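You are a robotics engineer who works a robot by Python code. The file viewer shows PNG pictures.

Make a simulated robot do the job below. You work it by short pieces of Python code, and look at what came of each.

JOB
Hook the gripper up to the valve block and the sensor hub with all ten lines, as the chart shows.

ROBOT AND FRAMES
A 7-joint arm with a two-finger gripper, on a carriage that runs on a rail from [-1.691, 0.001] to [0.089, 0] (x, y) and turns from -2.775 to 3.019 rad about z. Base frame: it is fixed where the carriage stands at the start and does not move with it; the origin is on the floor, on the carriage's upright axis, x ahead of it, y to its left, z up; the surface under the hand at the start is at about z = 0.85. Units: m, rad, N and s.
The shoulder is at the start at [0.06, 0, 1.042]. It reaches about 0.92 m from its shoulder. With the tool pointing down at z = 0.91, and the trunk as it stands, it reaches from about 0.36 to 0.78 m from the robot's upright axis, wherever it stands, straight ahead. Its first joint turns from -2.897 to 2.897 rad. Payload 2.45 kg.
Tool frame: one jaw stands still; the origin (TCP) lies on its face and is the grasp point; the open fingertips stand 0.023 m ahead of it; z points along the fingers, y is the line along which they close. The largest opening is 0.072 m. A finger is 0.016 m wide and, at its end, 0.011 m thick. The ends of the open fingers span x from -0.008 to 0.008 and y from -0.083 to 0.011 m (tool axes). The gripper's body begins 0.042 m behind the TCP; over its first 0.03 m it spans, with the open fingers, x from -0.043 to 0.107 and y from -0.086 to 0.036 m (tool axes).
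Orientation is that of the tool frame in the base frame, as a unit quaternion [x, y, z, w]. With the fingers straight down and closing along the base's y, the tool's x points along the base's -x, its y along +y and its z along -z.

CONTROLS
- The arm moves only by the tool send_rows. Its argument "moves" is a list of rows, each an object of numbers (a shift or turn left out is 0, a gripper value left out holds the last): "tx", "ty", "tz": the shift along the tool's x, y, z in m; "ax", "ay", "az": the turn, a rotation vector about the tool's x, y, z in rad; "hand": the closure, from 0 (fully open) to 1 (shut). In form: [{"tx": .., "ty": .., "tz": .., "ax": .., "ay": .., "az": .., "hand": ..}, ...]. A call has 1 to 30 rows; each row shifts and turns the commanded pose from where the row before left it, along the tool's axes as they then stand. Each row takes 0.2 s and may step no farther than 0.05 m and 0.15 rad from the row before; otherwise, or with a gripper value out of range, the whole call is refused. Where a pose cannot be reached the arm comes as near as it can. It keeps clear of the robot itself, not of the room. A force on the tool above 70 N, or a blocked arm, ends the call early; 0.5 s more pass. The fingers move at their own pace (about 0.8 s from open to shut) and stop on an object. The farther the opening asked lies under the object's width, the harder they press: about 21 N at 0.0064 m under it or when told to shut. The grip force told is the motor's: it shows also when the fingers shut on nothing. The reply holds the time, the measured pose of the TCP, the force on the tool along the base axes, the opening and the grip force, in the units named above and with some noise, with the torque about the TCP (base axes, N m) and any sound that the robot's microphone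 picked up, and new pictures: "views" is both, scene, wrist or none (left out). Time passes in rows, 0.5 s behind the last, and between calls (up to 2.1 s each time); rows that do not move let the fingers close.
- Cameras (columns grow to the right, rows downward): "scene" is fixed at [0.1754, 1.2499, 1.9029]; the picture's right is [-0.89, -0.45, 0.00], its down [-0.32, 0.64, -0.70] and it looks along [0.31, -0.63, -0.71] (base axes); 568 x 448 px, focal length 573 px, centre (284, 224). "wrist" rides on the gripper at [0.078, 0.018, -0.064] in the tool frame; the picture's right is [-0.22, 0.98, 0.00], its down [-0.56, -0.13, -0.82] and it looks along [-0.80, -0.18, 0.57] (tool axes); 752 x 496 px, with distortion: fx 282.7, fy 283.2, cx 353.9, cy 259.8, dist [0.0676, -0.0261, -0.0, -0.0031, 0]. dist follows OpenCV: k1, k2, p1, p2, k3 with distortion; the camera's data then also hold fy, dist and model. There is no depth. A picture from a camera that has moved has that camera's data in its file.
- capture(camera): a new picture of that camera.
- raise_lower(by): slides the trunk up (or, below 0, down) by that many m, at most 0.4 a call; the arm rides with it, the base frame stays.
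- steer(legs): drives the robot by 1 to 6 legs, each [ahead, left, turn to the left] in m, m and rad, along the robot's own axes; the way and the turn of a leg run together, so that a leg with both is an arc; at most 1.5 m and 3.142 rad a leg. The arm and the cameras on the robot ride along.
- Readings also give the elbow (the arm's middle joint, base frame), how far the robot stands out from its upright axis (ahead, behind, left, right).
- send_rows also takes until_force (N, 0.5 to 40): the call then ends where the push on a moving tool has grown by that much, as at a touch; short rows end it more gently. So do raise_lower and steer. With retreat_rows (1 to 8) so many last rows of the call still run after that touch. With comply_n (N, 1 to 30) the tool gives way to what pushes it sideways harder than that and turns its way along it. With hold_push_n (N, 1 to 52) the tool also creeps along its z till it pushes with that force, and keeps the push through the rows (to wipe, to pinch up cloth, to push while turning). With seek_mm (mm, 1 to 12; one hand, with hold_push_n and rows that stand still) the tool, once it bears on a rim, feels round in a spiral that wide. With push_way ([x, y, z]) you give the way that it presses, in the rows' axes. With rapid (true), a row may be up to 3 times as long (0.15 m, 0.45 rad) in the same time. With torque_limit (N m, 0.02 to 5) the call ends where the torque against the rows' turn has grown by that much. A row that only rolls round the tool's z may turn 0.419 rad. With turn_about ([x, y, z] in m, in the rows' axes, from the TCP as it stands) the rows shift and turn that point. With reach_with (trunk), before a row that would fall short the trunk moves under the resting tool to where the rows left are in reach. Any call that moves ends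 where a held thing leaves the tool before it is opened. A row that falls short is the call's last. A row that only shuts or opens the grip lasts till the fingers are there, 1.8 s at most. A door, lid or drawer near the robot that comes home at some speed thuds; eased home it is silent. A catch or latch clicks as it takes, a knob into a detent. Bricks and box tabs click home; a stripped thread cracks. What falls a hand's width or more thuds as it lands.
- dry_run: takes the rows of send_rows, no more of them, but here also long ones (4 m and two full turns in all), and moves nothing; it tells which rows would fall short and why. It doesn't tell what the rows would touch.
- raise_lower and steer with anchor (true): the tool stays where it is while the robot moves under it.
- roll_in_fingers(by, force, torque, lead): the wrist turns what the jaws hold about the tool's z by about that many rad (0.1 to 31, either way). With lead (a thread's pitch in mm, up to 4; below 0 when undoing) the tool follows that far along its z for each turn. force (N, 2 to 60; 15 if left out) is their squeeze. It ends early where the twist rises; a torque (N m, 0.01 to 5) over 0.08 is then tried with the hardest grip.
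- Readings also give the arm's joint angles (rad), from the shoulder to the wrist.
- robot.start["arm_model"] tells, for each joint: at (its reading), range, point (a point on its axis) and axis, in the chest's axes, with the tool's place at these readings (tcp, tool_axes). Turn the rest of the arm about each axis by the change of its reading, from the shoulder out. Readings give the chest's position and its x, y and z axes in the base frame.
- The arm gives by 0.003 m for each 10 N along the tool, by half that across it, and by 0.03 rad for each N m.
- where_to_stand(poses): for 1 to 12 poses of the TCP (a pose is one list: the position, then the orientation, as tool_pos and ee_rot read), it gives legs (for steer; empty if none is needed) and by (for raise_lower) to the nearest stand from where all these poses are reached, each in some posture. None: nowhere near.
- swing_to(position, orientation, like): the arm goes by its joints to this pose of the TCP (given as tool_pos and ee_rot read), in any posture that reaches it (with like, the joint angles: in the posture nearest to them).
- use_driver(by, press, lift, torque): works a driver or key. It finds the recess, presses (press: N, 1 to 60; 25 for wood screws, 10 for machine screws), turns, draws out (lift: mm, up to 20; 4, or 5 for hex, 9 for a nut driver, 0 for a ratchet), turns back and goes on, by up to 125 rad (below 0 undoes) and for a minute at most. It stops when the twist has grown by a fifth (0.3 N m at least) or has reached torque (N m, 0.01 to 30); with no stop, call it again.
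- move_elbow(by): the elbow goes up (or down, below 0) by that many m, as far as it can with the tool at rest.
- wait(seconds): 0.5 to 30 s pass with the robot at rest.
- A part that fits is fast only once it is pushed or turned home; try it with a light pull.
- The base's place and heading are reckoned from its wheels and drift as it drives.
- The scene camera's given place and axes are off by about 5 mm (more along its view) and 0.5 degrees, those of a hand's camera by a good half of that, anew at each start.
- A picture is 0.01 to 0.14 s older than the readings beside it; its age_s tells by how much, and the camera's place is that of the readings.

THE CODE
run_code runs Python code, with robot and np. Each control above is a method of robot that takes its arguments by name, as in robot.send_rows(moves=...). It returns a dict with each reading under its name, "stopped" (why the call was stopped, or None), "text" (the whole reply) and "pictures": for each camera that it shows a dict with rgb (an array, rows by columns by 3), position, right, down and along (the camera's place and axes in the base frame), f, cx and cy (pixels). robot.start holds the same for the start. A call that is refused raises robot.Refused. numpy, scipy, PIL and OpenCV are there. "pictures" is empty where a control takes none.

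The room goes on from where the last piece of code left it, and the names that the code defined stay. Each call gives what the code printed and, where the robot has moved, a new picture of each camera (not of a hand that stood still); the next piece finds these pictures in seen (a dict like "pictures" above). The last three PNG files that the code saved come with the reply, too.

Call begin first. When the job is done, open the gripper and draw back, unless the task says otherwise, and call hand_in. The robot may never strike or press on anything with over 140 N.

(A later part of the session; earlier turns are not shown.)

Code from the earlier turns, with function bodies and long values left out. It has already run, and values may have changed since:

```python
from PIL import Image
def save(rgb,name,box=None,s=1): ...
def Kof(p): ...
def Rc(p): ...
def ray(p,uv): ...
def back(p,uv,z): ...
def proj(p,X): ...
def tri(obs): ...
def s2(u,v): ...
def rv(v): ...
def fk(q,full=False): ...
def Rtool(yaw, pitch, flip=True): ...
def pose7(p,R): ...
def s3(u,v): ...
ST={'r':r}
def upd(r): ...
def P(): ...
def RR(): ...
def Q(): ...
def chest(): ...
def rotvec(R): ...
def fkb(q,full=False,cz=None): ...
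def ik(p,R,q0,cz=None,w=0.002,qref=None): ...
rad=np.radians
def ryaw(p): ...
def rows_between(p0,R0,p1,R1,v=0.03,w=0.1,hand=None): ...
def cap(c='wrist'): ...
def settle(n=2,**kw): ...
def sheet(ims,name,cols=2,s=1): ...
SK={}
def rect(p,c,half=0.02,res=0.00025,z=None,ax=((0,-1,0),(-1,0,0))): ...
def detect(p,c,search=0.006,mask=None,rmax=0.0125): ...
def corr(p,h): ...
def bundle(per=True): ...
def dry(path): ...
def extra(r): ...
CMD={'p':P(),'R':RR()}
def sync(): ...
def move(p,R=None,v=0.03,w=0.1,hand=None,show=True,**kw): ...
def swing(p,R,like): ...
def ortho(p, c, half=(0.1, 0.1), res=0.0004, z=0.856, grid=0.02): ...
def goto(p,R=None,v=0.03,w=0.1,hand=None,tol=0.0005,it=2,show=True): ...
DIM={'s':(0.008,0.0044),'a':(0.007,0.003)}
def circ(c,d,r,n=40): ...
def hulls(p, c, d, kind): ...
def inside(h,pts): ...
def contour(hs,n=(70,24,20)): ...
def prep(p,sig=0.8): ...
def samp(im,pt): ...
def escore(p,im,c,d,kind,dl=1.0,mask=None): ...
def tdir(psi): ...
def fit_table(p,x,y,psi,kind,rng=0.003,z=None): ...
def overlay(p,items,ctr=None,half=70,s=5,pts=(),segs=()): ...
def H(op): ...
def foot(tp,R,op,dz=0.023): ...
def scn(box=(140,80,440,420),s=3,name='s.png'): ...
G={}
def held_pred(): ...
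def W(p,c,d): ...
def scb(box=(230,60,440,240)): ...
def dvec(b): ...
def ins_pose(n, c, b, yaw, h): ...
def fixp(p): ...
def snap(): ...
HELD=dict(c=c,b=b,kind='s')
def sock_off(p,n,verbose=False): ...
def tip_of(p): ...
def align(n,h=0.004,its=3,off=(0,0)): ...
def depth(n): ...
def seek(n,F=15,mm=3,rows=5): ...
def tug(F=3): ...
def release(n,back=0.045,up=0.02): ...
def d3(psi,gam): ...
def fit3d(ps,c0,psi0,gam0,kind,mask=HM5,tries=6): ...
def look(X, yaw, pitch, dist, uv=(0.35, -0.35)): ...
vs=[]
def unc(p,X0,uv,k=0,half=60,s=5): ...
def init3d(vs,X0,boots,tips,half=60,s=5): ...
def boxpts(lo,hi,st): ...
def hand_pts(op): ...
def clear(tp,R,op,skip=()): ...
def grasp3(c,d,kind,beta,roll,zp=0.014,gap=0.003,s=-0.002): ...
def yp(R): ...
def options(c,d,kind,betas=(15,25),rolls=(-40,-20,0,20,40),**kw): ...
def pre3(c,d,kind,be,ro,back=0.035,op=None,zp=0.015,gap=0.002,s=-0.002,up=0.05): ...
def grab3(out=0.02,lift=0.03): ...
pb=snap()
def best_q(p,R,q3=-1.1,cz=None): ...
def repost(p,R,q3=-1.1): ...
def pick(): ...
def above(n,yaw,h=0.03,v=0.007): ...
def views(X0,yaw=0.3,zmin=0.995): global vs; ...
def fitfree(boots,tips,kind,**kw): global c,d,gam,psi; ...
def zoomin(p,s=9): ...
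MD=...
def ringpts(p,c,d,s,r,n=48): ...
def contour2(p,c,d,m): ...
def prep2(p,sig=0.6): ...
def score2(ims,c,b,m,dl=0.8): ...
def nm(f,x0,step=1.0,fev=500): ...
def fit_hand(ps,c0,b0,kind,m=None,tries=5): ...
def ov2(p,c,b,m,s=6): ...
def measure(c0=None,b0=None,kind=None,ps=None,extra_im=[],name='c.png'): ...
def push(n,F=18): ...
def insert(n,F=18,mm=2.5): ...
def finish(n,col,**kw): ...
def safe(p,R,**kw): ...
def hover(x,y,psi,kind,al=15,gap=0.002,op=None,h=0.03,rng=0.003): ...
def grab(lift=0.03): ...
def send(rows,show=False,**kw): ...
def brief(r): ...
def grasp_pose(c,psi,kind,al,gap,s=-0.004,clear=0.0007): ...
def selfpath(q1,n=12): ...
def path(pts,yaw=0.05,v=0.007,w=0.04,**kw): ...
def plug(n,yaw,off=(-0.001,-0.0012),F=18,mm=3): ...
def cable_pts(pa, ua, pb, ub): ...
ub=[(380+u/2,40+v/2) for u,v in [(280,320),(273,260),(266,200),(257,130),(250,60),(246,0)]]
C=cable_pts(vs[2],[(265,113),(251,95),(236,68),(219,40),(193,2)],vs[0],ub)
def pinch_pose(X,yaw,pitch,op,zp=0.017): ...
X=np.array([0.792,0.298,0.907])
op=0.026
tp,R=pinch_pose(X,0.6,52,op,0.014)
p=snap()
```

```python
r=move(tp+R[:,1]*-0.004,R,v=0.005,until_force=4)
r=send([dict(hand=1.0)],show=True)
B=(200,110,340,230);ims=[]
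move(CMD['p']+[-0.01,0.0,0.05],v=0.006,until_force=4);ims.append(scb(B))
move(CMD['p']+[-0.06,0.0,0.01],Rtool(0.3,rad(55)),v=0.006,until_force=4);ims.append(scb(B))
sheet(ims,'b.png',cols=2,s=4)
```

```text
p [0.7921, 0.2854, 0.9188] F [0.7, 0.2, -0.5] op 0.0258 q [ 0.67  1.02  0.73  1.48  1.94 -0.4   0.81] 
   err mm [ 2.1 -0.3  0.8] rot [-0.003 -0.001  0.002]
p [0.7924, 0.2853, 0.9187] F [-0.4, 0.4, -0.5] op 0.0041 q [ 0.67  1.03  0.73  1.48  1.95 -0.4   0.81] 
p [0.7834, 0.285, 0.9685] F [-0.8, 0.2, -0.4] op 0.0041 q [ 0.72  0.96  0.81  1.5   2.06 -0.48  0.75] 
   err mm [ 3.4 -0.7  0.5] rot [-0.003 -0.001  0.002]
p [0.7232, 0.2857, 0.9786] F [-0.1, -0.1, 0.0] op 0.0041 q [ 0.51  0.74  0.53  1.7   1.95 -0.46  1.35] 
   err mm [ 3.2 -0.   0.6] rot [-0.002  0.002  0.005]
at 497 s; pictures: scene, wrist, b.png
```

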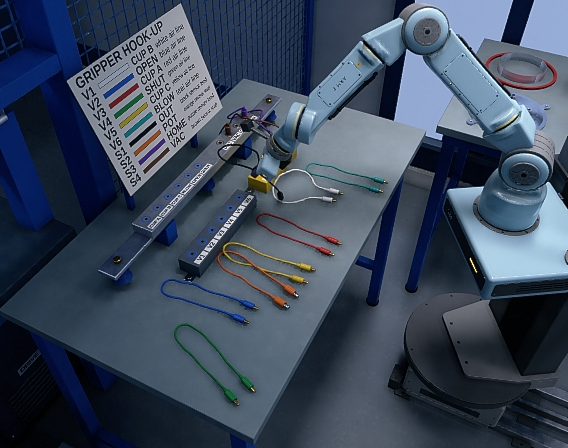

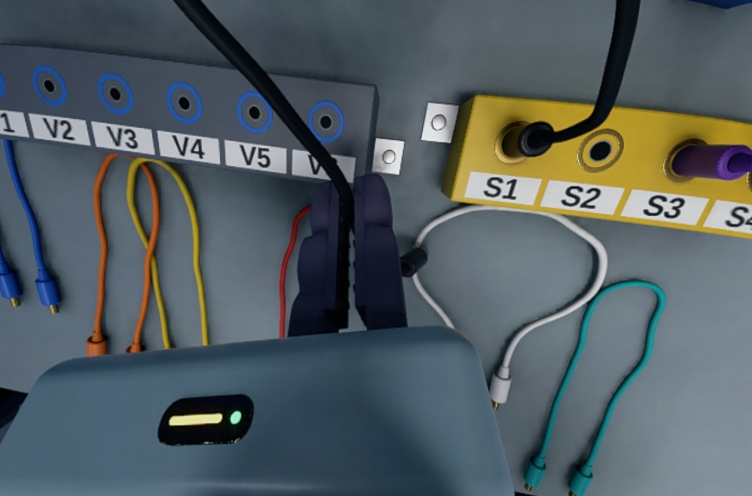

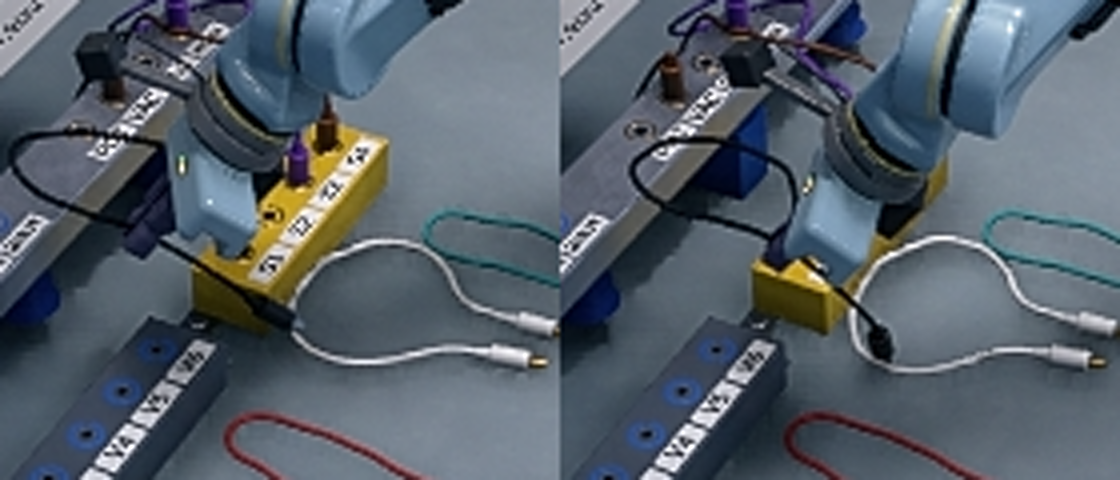

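```python
move([0.725,0.305,0.965],Rtool(0.25,rad(55)),v=0.006,until_force=4,show=False)
move([0.755,0.305,0.925],Rtool(0.25,rad(55)),v=0.006,until_force=4)
r=send([dict(hand=H(0.025))]);move(CMD['p']+CMD['R'][:,1]*0.006,show=False)
move(CMD['p']-CMD['R'][:,2]*0.04+[0,0,0.04],v=0.008,show=False)
views([0.69,0.275,0.865],yaw=0.35)
```

```text
p [0.7596, 0.305, 0.9252] F [-0.3, -0.6, 0.6] op 0.0041 q [ 0.42  0.89  0.45  1.55  1.9  -0.48  1.43] 
   err mm [4.6 0.  0.2] rot [-0.003  0.003  0.005]
[-0.003  0.485 -0.375  2.155  2.337  0.335  0.665]
at 512 s; pictures: scene, wrist, a.png
```

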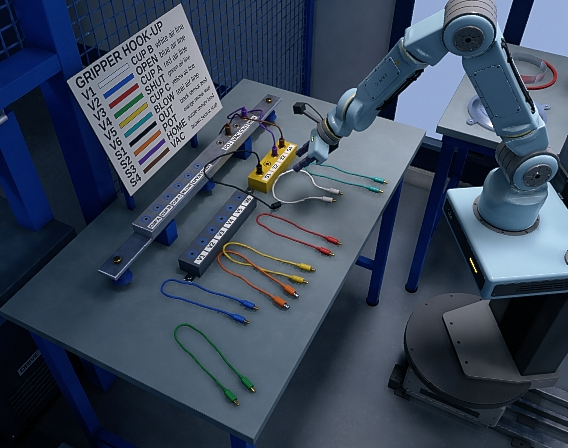

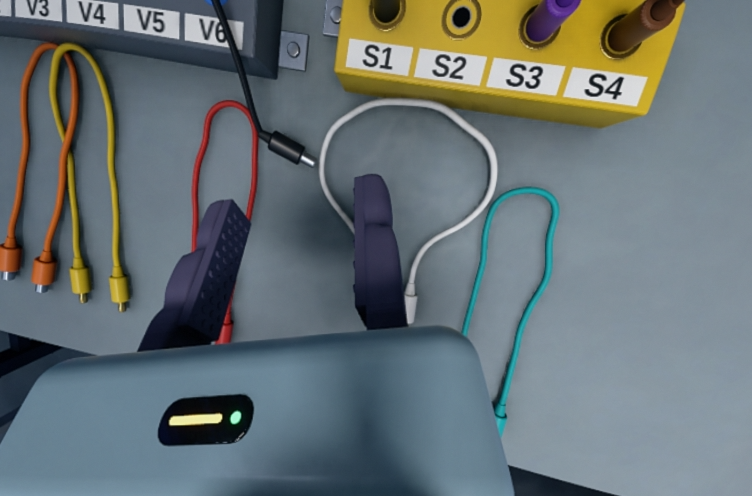

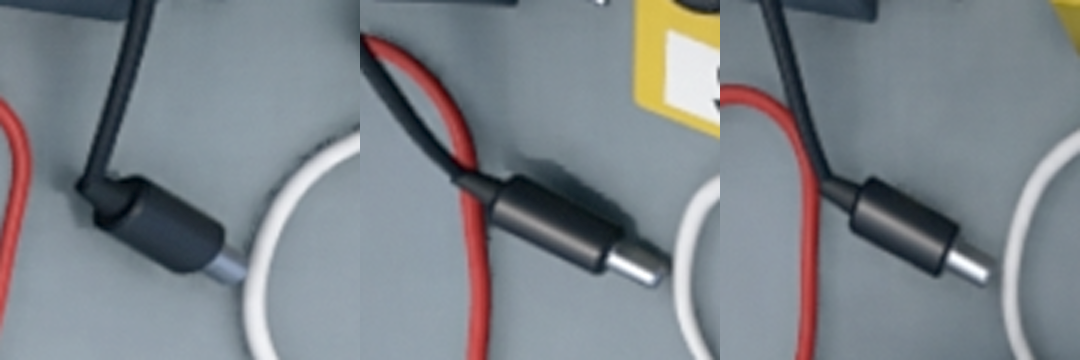

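```python
fitfree([(88,190),(460,177),(824,184)],[(240,271),(662,273),(986,273)],'s',betas=(15,20),rolls=(0,10),zp=0.018)
```

```text
init [0.6846 0.295  0.8666] [0.6721 0.2523 0.8538] len 0.0463 [array([ 0.6, -0.7]), array([-0.5, -0.8]), array([0.2, 1.5])] [array([-0.5, -0.2]), array([-1.4, -0.4]), array([1.4, 0.6])]
  fit3d [0.6796 0.2754 0.8585] [73.7 22.7] 6.78
  fit3d [0.679  0.2754 0.8611] [72.2 17.5] 6.77
  fit3d [0.679  0.2754 0.861 ] [72.1 17.6] 6.77
15 0 yaw/pitch/roll [74. 82.  0.] wrist 0.588 ik 0.0 [-0.3  1.1 -0.8  1.5  0.7  1.1  1.2] [(2.6, 'fix', 'table'), (2.6, 'mov', 'table'), (25.2, 'fix', 'valve')]
15 10 yaw/pitch/roll [21. 78.  9.] wrist 0.562 ik 0.0 [ 0.4  0.9  0.4  1.6  2.7 -0.6 -0.2] [(-0.9, 'mov', 'table'), (4.4, 'fix', 'table'), (27.8, 'fix', 'valve')]
20 0 yaw/pitch/roll [74. 87.  0.] wrist 0.599 ik 0.0 [-0.3  1.1 -0.9  1.5  0.7  1.2  1.3] [(3.3, 'fix', 'table'), (3.3, 'mov', 'table'), (24.2, 'fix', 'valve')]
20 10 yaw/pitch/roll [-2. 80.  9.] wrist 0.574 ik 0.0 [ 0.3  0.9  0.3  1.6  2.8 -0.7 -0.2] [(-0.3, 'mov', 'table'), (5.0, 'fix', 'table'), (26.7, 'fix', 'valve')]
at 512 s; pictures: b.png
```

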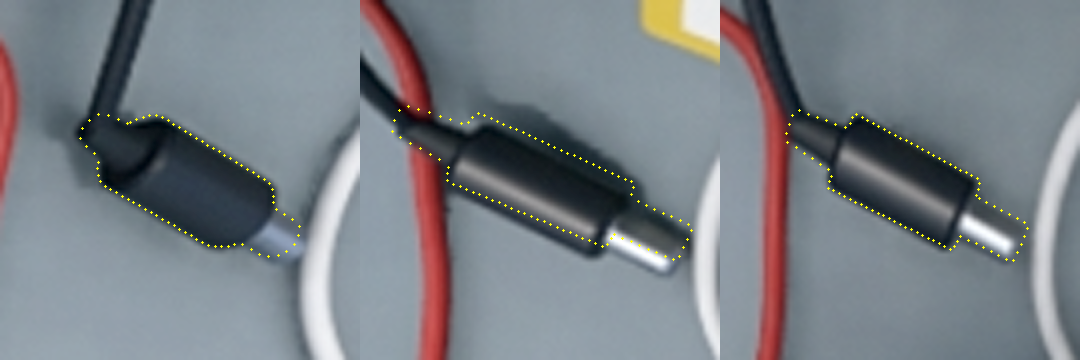

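```python
c=np.array([0.679,0.2754,0.861]);d=d3(rad(72.2),rad(17.5))
tp,R=grasp3(c,d,'s',20,0,0.0175);print(dry([(tp+[0,0,0.09],R),(tp,R)]))
p=pre3(c,d,'s',20,0,zp=0.0175,s=-0.003,gap=0.003,back=0.03)
im=Image.open('a.png').resize((400,400));im.save('a.png')
```

```text
every row is in reach
[-108.   88.    0.] [(5.5, 'fix', 'table'), (5.5, 'mov', 'table'), (22.8, 'fix', 'valve'), (31.3, 'slab', 'valve')]
p [0.6915, 0.2759, 0.9092] F [0.6, 0.3, -0.4] op 0.0229 q [ 0.62  1.07  0.88  1.39  2.63 -1.34  0.12] 
   err mm [ 1.  -1.  -0.2] rot [-0.002  0.002  0.008]
at 519 s; pictures: scene, wrist, a.png
```

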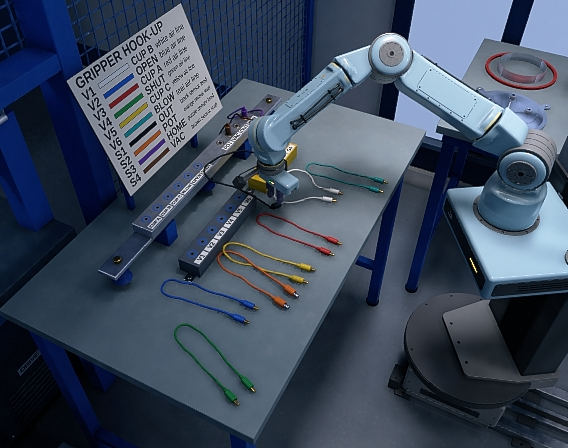

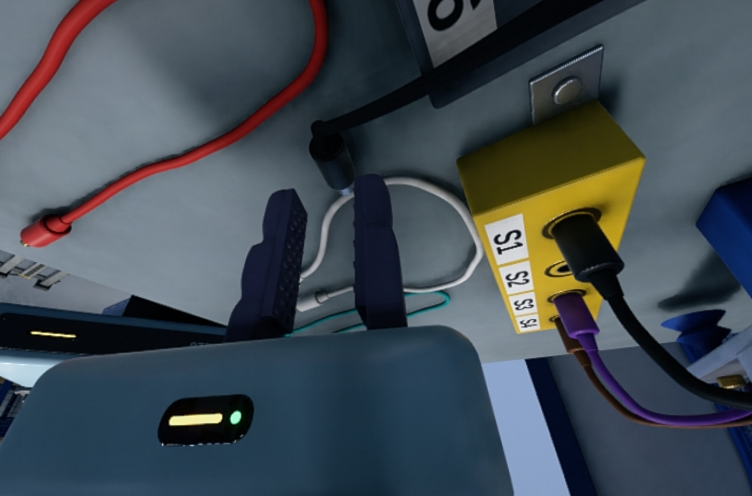

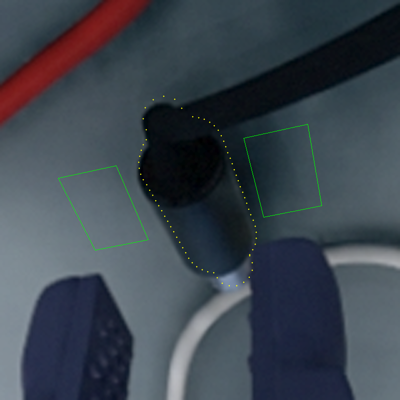

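```python
def grab3(out=0.005,lift=0.04):
    tp,R=G['tp'],G['R']
    r=move(tp,R,v=0.004,until_force=3,show=False)
    print('reach err (tool axes) mm',(R.T@(P()-tp)*1000).round(1))
    G['pre']=snap()
    if (R.T@(P()-tp))[2]<-0.004: print('EARLY CONTACT');return False
    r=send([dict(hand=1.0)]);print('opening',r['opening'],r['grip_force'])
    if abs(r['opening']-2*DIM[G['kind']][0])>0.002: print('BAD GRIP');return False
    move(CMD['p']-R[:,2]*out+[0,0,lift],v=0.006,until_force=6,show=False)
    b=rad(G['be']);c0=np.array([0.0015,-DIM[G['kind']][0]+0.0011,G['zp']-0.0025])-G['s']*dvec(b)
    measure(c0,b,G['kind']);return True
G['tp']=G['tp']+G['R'][:,2]*0.0015;G['zp']-=0.0015
B=(180,70,360,220);ims=[]
if grab3():
    bd=np.degrees(HELD['b'])
    for a in [([0.71,0.30,1.0],60,0.7),([0.80,0.33,1.06],bd,0.35),([0.90,0.29,1.08],bd,0.25),([0.90,0.15,1.08],bd,0.05)]:
        if not path([a],v=0.012,w=0.08,until_force=5): break
        ims.append(scb(B))
    sheet(ims,'b.png',cols=4,s=2.2)
```

```text
reach err (tool axes) mm [-0.5  0.3 -1. ]
opening 0.0148 20.8
in hand [-1.8 -6.3 15.6] 18.5 score 3.44 prior [-1.3 -6.4 14.5] 20.0 tip [-25.5  -6.3  23.5]
p [0.7098, 0.3002, 1.0013] F [0.0, 0.2, -0.4] op 0.0148 q [ 0.71  0.81  0.83  1.64  2.36 -0.59  0.57] 
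p [0.7997, 0.3304, 1.0615] F [0.1, -0.1, 0.1] op 0.0148 q [-0.33  0.87 -0.76  1.63  2.66  0.59  0.68] 
p [0.8996, 0.288, 1.0796] F [0.1, 0.1, 0.2] op 0.0148 q [-0.05  0.95 -0.58  1.24  2.56  0.3   0.87] 
p [0.899, 0.1485, 1.0811] F [0.1, 0.0, 0.3] op 0.0148 q [-0.    0.92 -0.75  1.41  2.58  0.41  0.89]
at 543 s; pictures: scene, wrist, c.png, b.png
```

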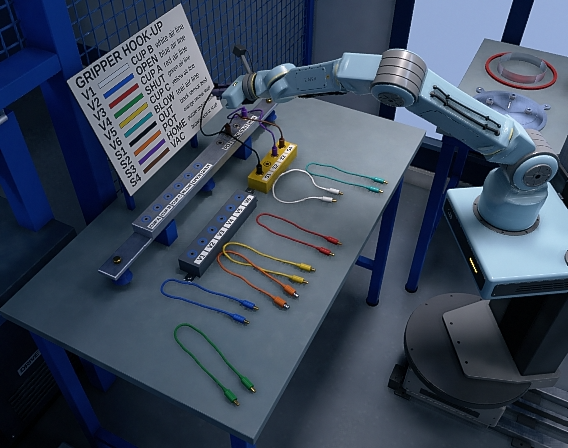

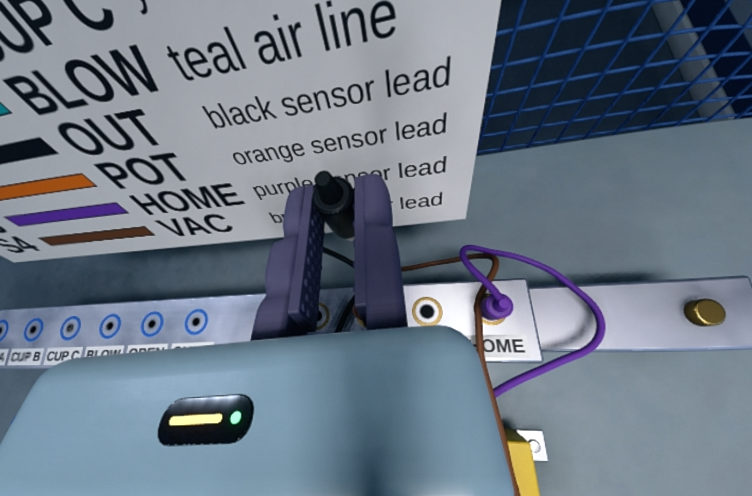

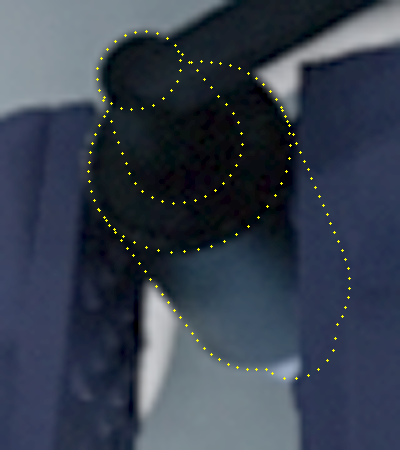

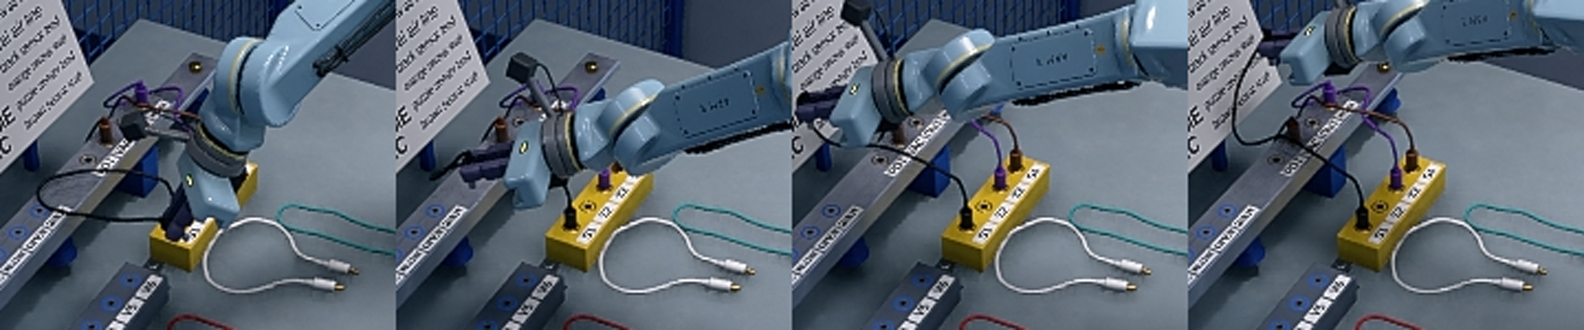

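```python
p0=snap();move(CMD['p']+[-0.02,-0.02,-0.03],v=0.008,show=False);measure(ps=[p0])
if above('OUT',0.05,h=0.025): 
    save(snap()['rgb'],'b.png',(150,100,600,400),1.5)
    ok=plug('OUT',0.05)
```

```text
in hand [-1.5 -6.4 15.7] 18.5 score 5.3 prior [-1.8 -6.3 15.6] 18.5 tip [-25.2  -6.4  23.6]
every row is in reach [(3.8, 'fix', 'bar'), (3.8, 'mov', 'bar'), (5.8, 'mov', 'VAC'), (14.3, 'fix', 'HOME')]
p [0.8693, 0.1123, 1.0061] F [0.0, -0.7, 0.3] op 0.0148 q [-0.05  1.03 -0.87  1.6   2.64  0.7   0.78] 
   err mm [-0.6 -2.4  0.8] rot [ 0.003 -0.     0.   ]
align OUT e mm [-1.8 -1.2 -2.5] tilt [-0.1 -0.  -0. ] rings 1 [-1.5 -0.5  0. ]
align OUT e mm [ 1.3  1.1 -1.4] tilt [-0.1 -0.  -0. ] rings 1 [-0.4  0.2  0. ]
   >> stopped in row 6: force guard
   tip rel mm [-1.5 -0.8 -0.6] F [0.1, 0.4, 0.3] op 0.0148
   >> stopped in row 7: force guard
   tip rel mm [-1.1 -1.1 -2.7] F [-1.2, -0.9, -0.6] op 0.0148
   >> heard: snap
   >> stopped in row 11: force guard
   tip rel mm [-1.6 -1.4 -8.7] F [-1.0, -0.8, 2.9] op 0.0148
SNAP depth 8.7
at 556 s; pictures: scene, wrist, c.png, b.png, a.png
```

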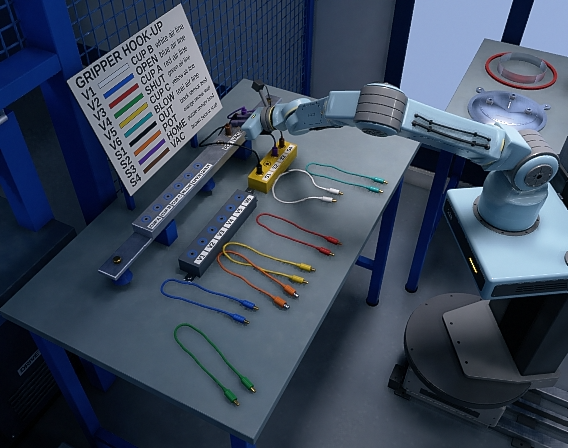

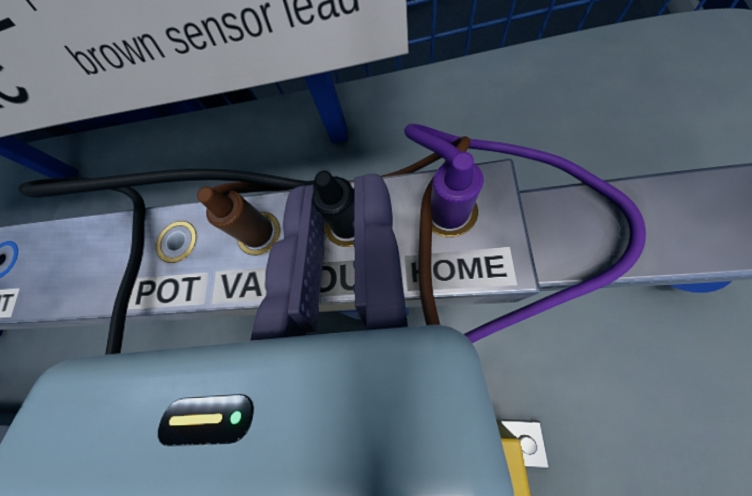

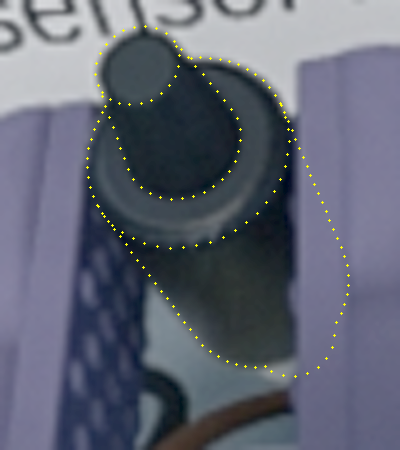

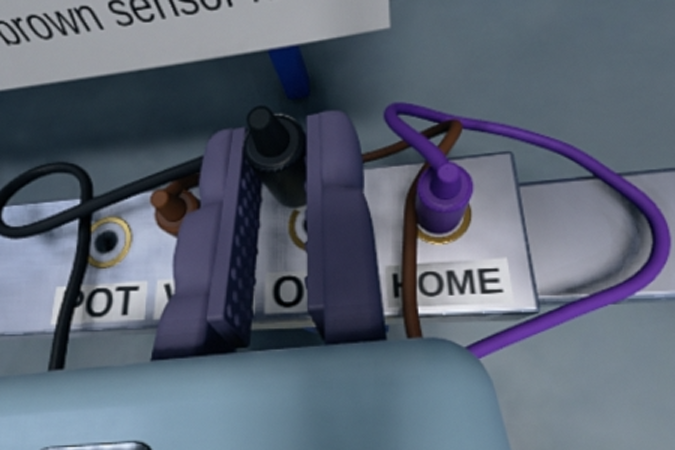

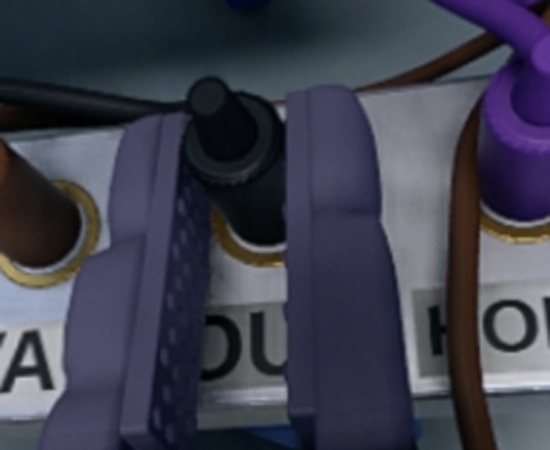

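```python
finish('OUT','black')
move([0.76,0.2,1.07],Rtool(0.2,rad(25)),hand=H(0.05),show=False);save(snap()['rgb'],'b.png',(150,20,752,350),1.2)
f=fit_table(pb,0.52,0.51,rad(-15),'s');print(f)
tp,R,zp=grasp_pose(f[0],f[1],'s',15,0.002)
print(dry([([0.6,0.42,1.05],Rtool(0.2,rad(55))),(tp+[0,0,0.08],R),(tp,R)]))
for q3 in (-1.2,-0.8,0.8): print(best_q(tp,R,q3))
```

```text
>> stopped in row 5: force guard
   tug: rose mm 0.3 F [0.2, -0.7, -1.1] held
p [0.8262, 0.108, 1.0063] F [-0.5, 0.2, -0.9] op 0.0218 q [-0.13  0.99 -0.92  1.78  2.66  0.82  0.69] 
   err mm [-1.  -1.6 -0.9] rot [-0.003  0.014 -0.003]
(array([0.5222, 0.5087, 0.8575]), np.float64(-0.2241048714504862), np.float64(8.281951904296875))
every row is in reach
(array([-0.7846,  1.549 , -1.5649,  1.2899,  0.7903,  2.296 ,  2.6171]), np.float64(1.3552735908584669e-05))
(array([-0.7843,  1.5348, -1.5426,  1.2899,  0.7898,  2.2662,  2.6358]), np.float64(2.780436206598958e-05))
(array([-0.7789,  1.4682, -1.4373,  1.29  ,  0.779 ,  2.1332,  2.7185]), np.float64(8.641561439398532e-05))
at 563 s; pictures: scene, wrist, b.png
```

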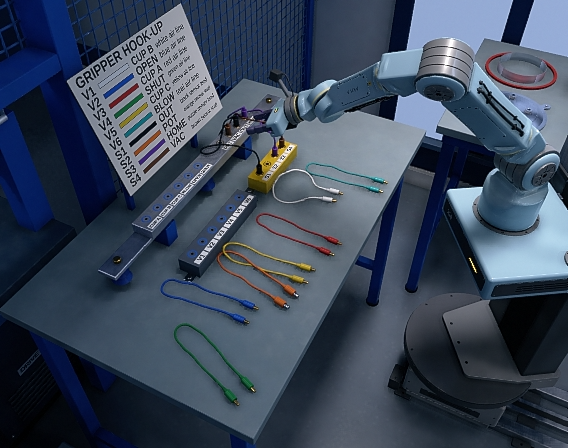

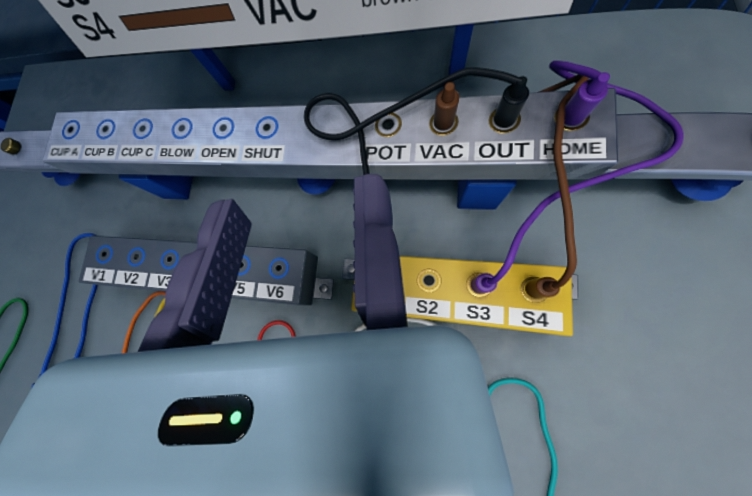

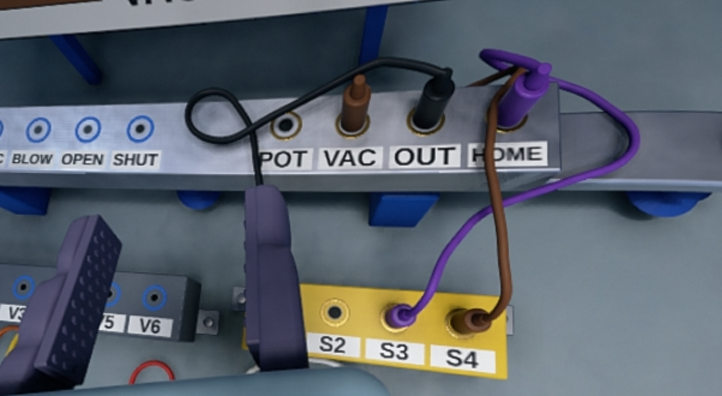

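```python
safe([0.6,0.42,1.05],Rtool(0.2,rad(55)))
hover(f[0][0],f[0][1],f[1],'s',al=3)
```

```text
p [0.5989, 0.4189, 1.0463] F [0.3, -0.7, -1.0] op 0.0496 q [-0.28  0.53 -0.09  1.74  2.56 -0.51  1.31] 
   err mm [-1.1 -1.1 -3.7] rot [0.001 0.012 0.   ]
fit [0.5211 0.5099 0.8575] -14.8 score 5.74 shift [-1.1  1.2] q [ 0.223  1.063  0.906  1.449  2.655 -1.257  1.995]
at 570 s; pictures: scene, wrist, a.png
```

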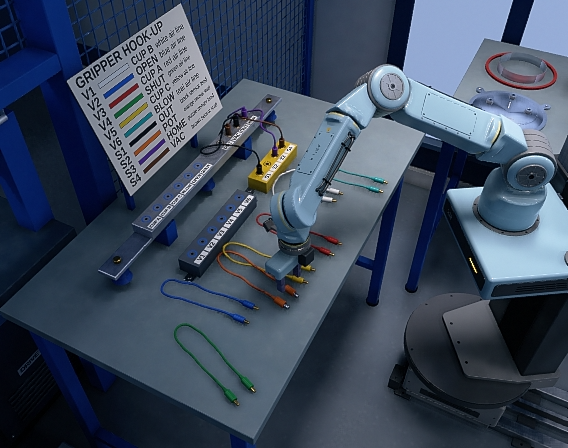

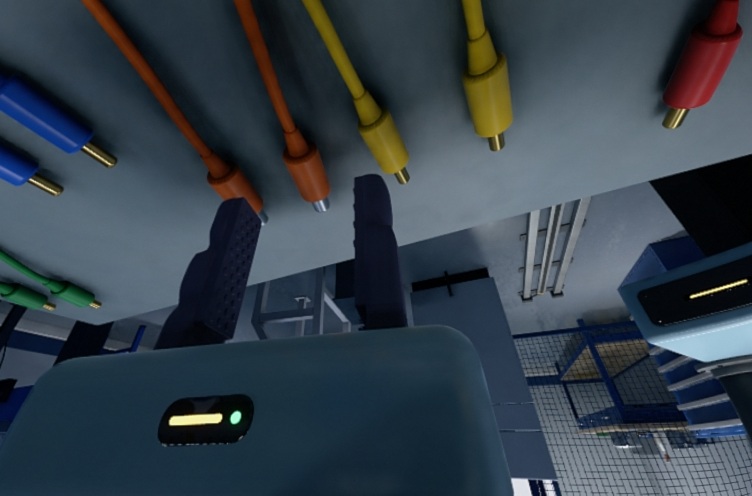

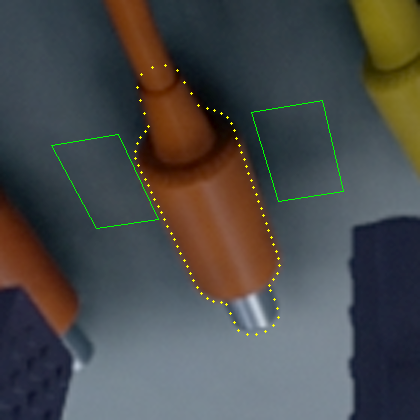

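```python
if grab(lift=0.035):
    z0=G['Tg'][0][2];R=Rtool(0.08,rad(93))
    move([0.566,0.452-0.0075,z0+0.035],R,v=0.01,until_force=4,show=False)
    move([0.568,0.452-0.0075,z0+0.005],R,v=0.004,until_force=3)
    send([dict(hand=H(0.021))]);move(CMD['p']+R[:,1]*0.002,show=False);move(CMD['p']+[0,0,0.04],v=0.01,show=False)
    safe([0.61,0.40,1.0],Rtool(0.2,rad(52)),hand=H(0.05));pb=snap()
    save(ortho(pb,(0.62,0.49),(0.14,0.12),0.0004),'b.png')
```

```text
>> stopped in row 8: force guard
touch dz mm -1.4 xy err [0.5 0.4]
opening 0.0146 21.3
p [0.5675, 0.4467, 0.8805] F [0.0, -0.1, 0.2] op 0.0146 q [ 0.33  1.15  0.96  1.42  2.57 -1.31  1.67] 
   err mm [-0.5  2.2  2.2] rot [ 0.    -0.004  0.006]
p [0.6089, 0.4003, 1.0009] F [0.2, -0.6, 0.2] op 0.0498 q [ 0.42  0.77  0.89  1.83  1.8  -1.    2.04] 
   err mm [-1.1  0.3  0.9] rot [ 0.003 -0.002  0.002]
at 586 s; pictures: scene, wrist, b.png
```

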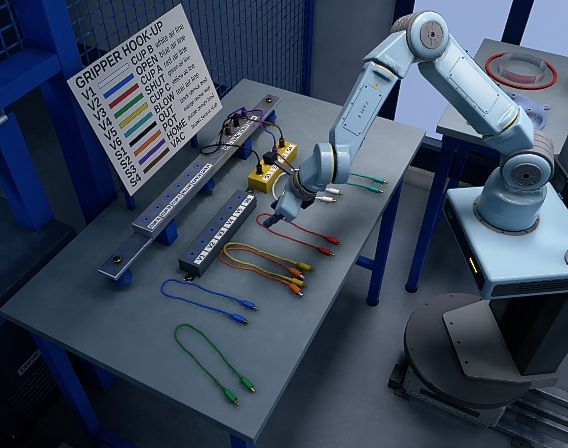

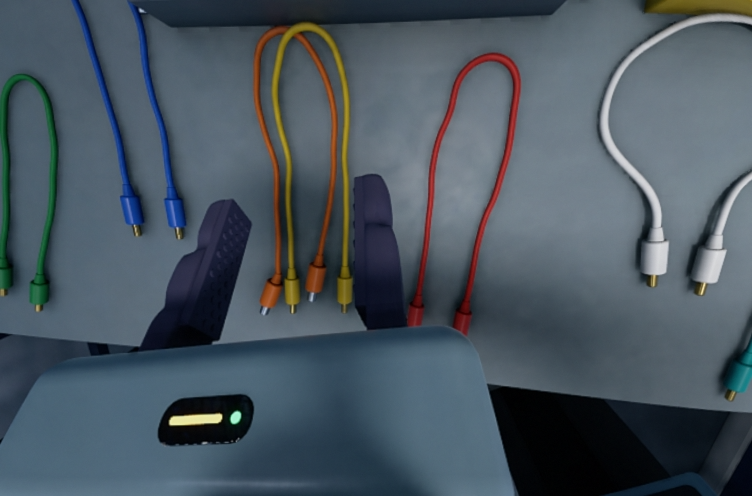

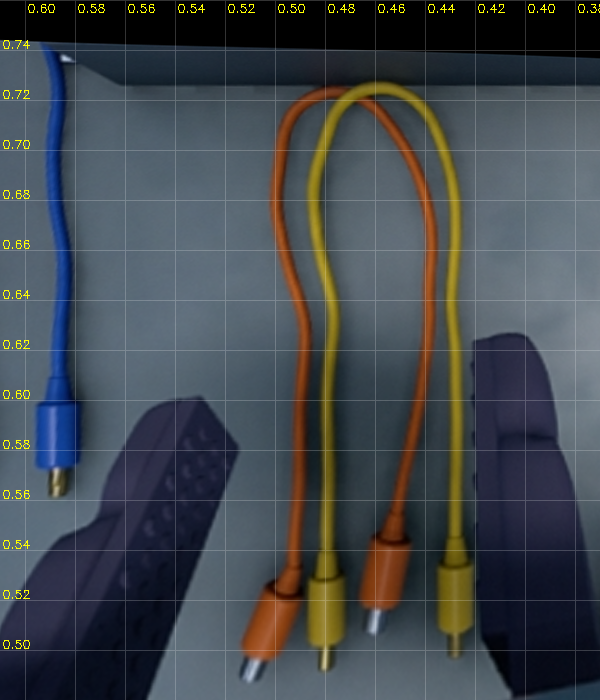

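```python
f=fit_table(pb,0.521,0.428,0,'a');print(f)
hover(f[0][0],f[0][1],f[1],'a',al=16,gap=0.0025,op=0.0182)
```

```text
(array([0.5238, 0.4277, 0.857 ]), np.float64(0.0006439175877022563), np.float64(8.70716667175293))
fit [0.5232 0.4276 0.857 ] -0.7 score 7.18 shift [-0.6 -0.1] q [ 0.506  1.206  1.185  1.531  2.714 -1.513  1.813]
at 591 s; pictures: scene, wrist, a.png
```

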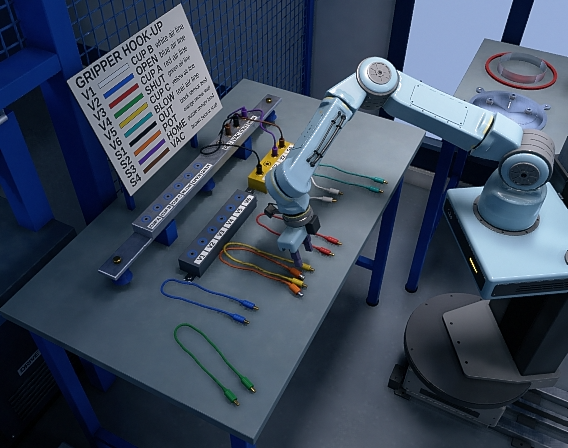

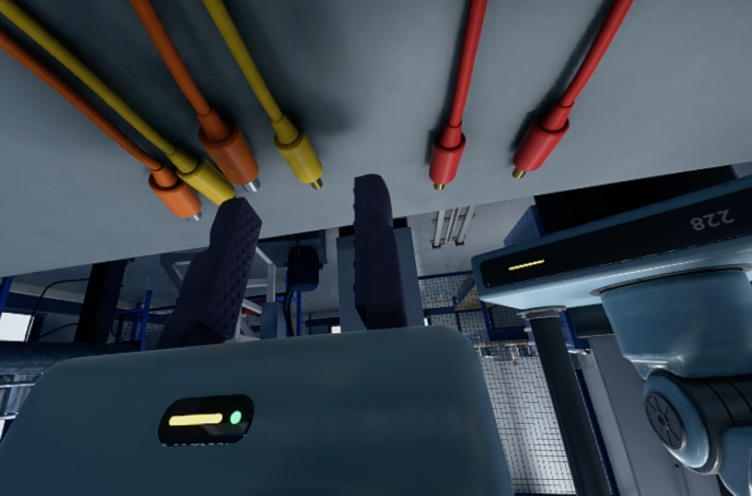

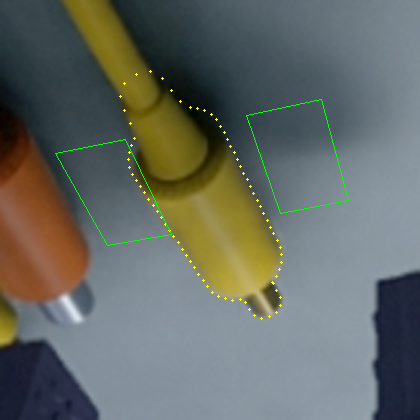

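```python
if grab():
    op=ST['r']['opening'];print(op)
    if op<0.0135:
        DIM['a']=(0.0065,0.0028);MD['a']['R']=0.0065;MD['a']['rp']=0.0028
    c_,d_=held_pred();c_[1]+=0.0009;measure(c_+[0.002,0,-0.002],np.arcsin(d_[2]),'a')
```

```text
>> stopped in row 8: force guard
touch dz mm 0.2 xy err [-0.2  0.4]
opening 0.0128 20.9
0.0128
in hand [-3.2 -5.3 16.9] 15.3 score 5.44 prior [-1.5 -5.5 18.7] 15.9 tip [-27.4  -5.3  23.5]
at 597 s; pictures: scene, wrist, c.png
```

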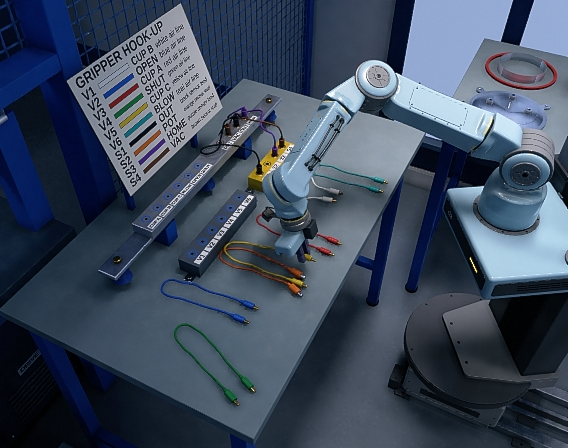

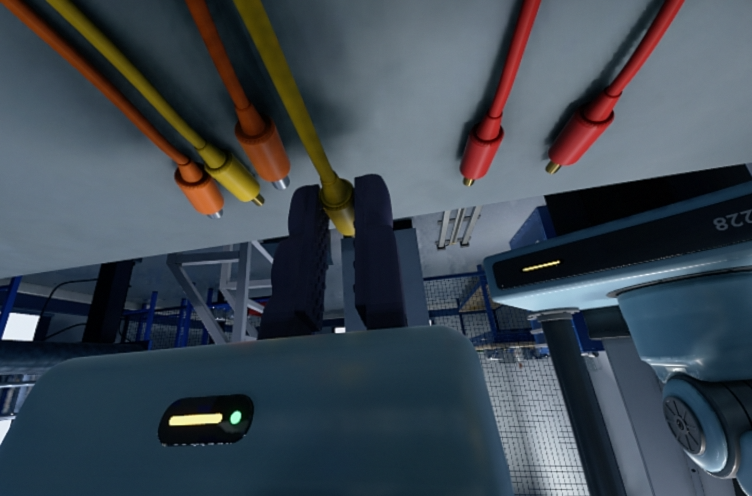

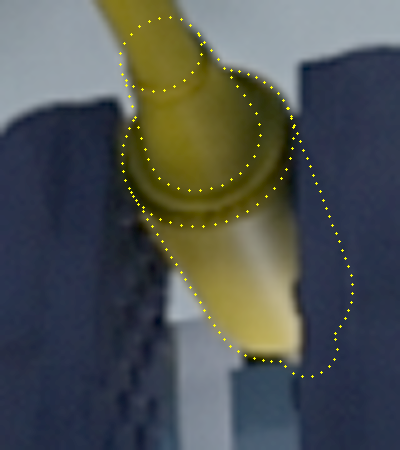

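```python
B=(170,60,400,330);ims=[]
for a in [([0.52,0.43,1.0],92),([0.52,0.42,1.12],80),([0.53,0.40,1.25],68)]:
    if not path([a],yaw=0.1,v=0.012,w=0.06): break
    ims.append(scb(B))
upd(robot.wait(seconds=1));sheet(ims,'b.png',cols=3,s=1.7)
```

```text
p [0.5212, 0.4287, 1.0004] F [-0.8, -0.5, -0.8] op 0.0128 q [ 0.45  1.    1.23  1.58  2.65 -1.53  1.86] 
p [0.5203, 0.4192, 1.119] F [0.2, -0.7, -0.9] op 0.0128 q [ 0.49  0.77  1.29  1.55  2.7  -1.61  1.86] 
p [0.528, 0.3973, 1.2492] F [0.5, -0.1, -0.1] op 0.0128 q [ 0.54  0.58  1.34  1.4   2.76 -1.76  1.8 ]
at 606 s; pictures: scene, wrist, b.png
```

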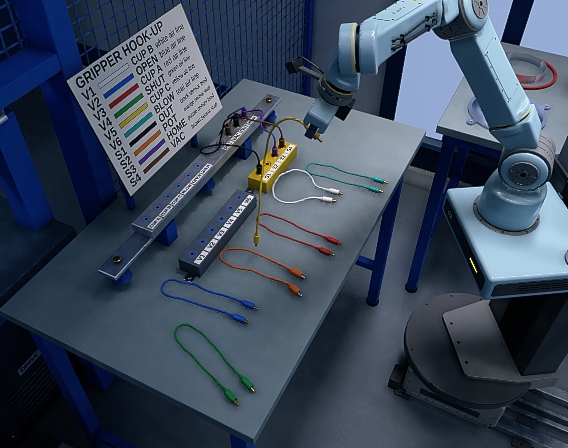

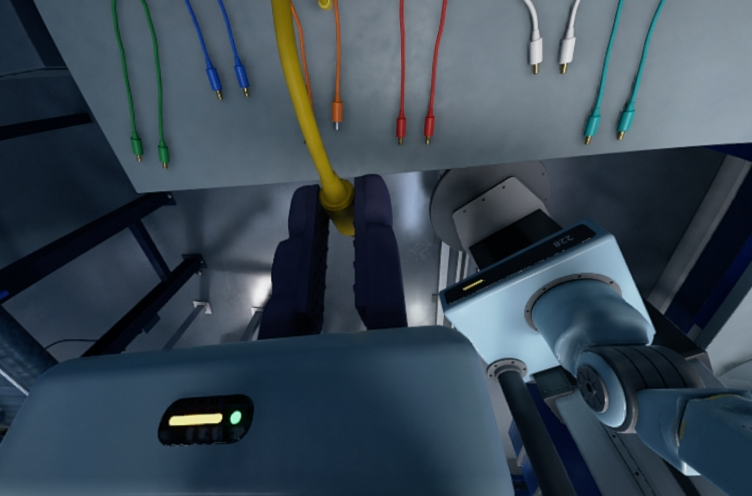

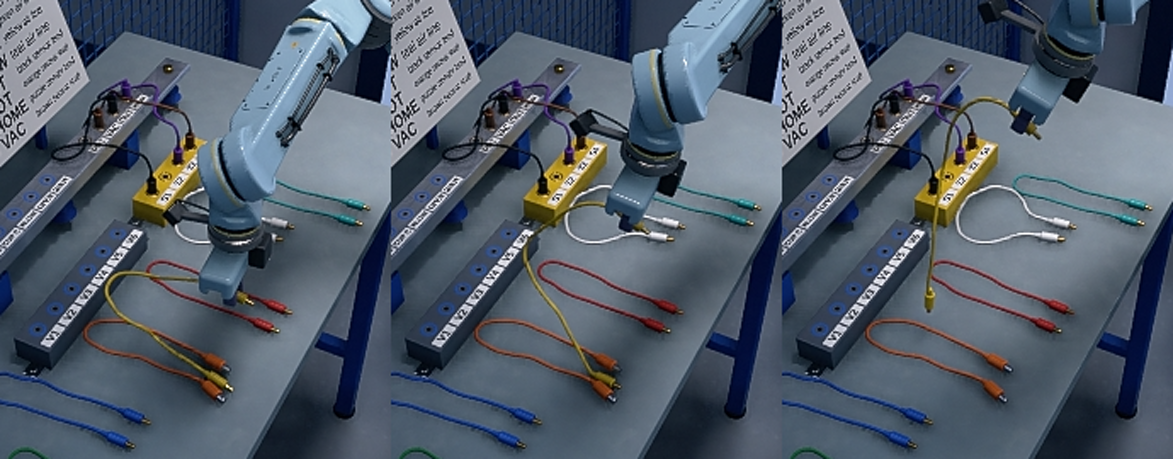

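```python
p=snap();s=cap('scene');X,e=tri([(p,(325,0)),(s,(256,238))]);print(X,e,X-P())
def land(n,dy,yaw=0.1,yl=0.045,y1=None):
    # dy: how far left of the hand the free plug hangs
    y=SK[n][1]+yl-dy;ys=SK[n][1]-0.007
    y1=(y+ys)/2 if y1 is None else y1
    return path([([0.56,y,1.24],62),([0.575,y,1.185],57),([0.635,y,1.13],42),([0.695,(y+y1)/2,1.085],28),([0.745,y1,1.035],np.degrees(HELD['b']))],yaw=yaw)
B=(150,110,330,290);ims=[]
if land('V5',X[1]-P()[1]):
    ims.append(scb(B));p0=snap();move(CMD['p']+[0,0,-0.02],v=0.007,show=False);measure(ps=[p0])
    above('V5',0.15);ims.append(scb(B));sheet(ims,'b.png',cols=2,s=2.8)
```

```text
[0.6478 0.4483 0.906 ] [array([-2. , -5.1]), array([1.8, 0.4])] [ 0.1199  0.051  -0.3431]
p [0.7452, 0.3562, 1.0331] F [-0.3, -0.3, 0.1] op 0.0128 q [ 0.59  1.03  1.01  1.74  1.05 -1.45  2.5 ] 
in hand [-2.5 -5.2 17. ] 17.5 score 6.6 prior [-3.2 -5.3 16.9] 15.3 tip [-26.4  -5.2  24.5]
every row is in reach [(5.4, 'fix', 'valve'), (5.4, 'mov', 'valve'), (21.9, 'slab', 'valve'), (36.7, 'box', 'table')]
p [0.7486, 0.3536, 0.9502] F [0.2, -0.3, -0.9] op 0.0128 q [ 0.59  1.17  0.95  1.74  0.9  -1.43  2.56] 
   err mm [-0.8 -2.6 -1.5] rot [-0.     0.006  0.006]
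at 626 s; pictures: scene, wrist, c.png, b.png
```

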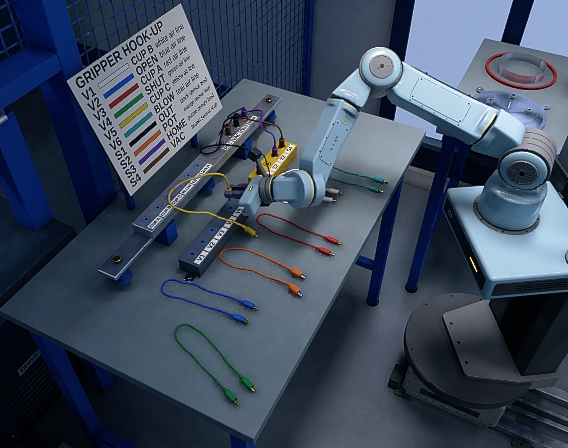

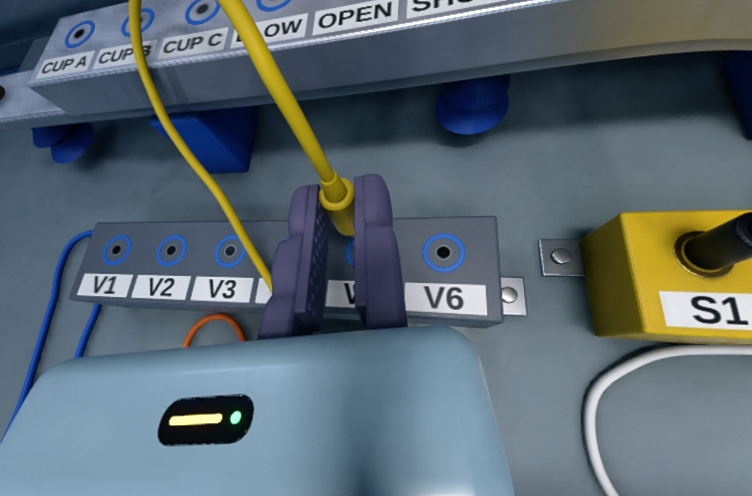

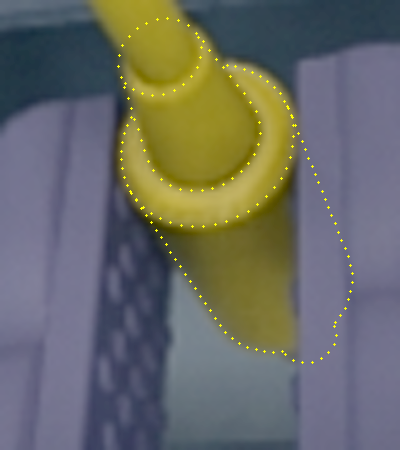

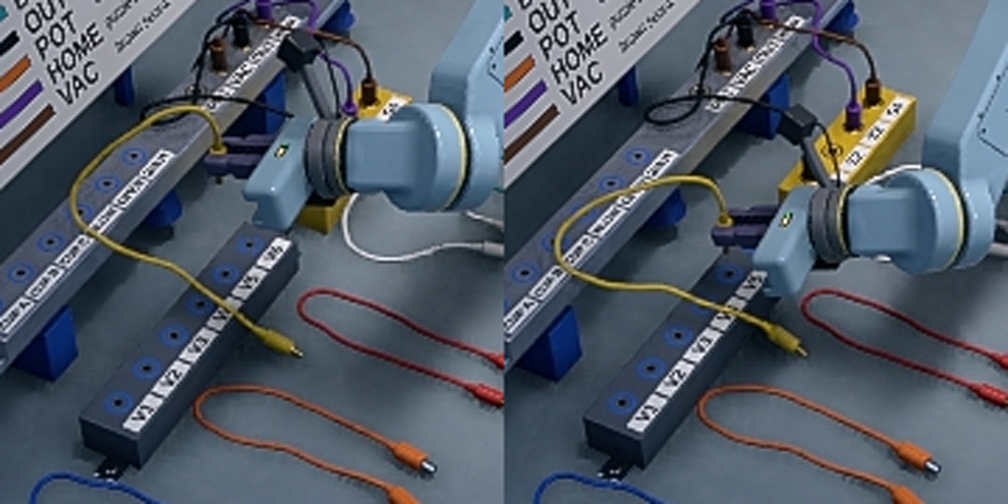

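```python
HELD['b']=rad(16.5)
ok=plug('V5',0.15)
```

```text
align V5 e mm [-1.9  0.2 -0.3] tilt [ 0.1 -0.   0. ] rings 2 [-0.1 -0.6  0. ]
align V5 e mm [-0.   0.9 -0.7] tilt [-0. -0. -0.] rings 2 [ 0.2 -0.3  0. ]
   >> stopped in row 4: force guard
   tip rel mm [-3.3 -0.1  3.6] F [-0.1, -0.5, -1.2] op 0.0128
   >> stopped in row 9: force guard
   tip rel mm [-2.1 -2.4 -3.4] F [-1.8, -1.3, 0.6] op 0.0128
   >> heard: snap
   >> stopped in row 10: force guard
   tip rel mm [-2.   0.  -8.4] F [-1.5, -4.1, 2.8] op 0.0128
SNAP depth 8.4
at 635 s; pictures: scene, wrist, a.png
```

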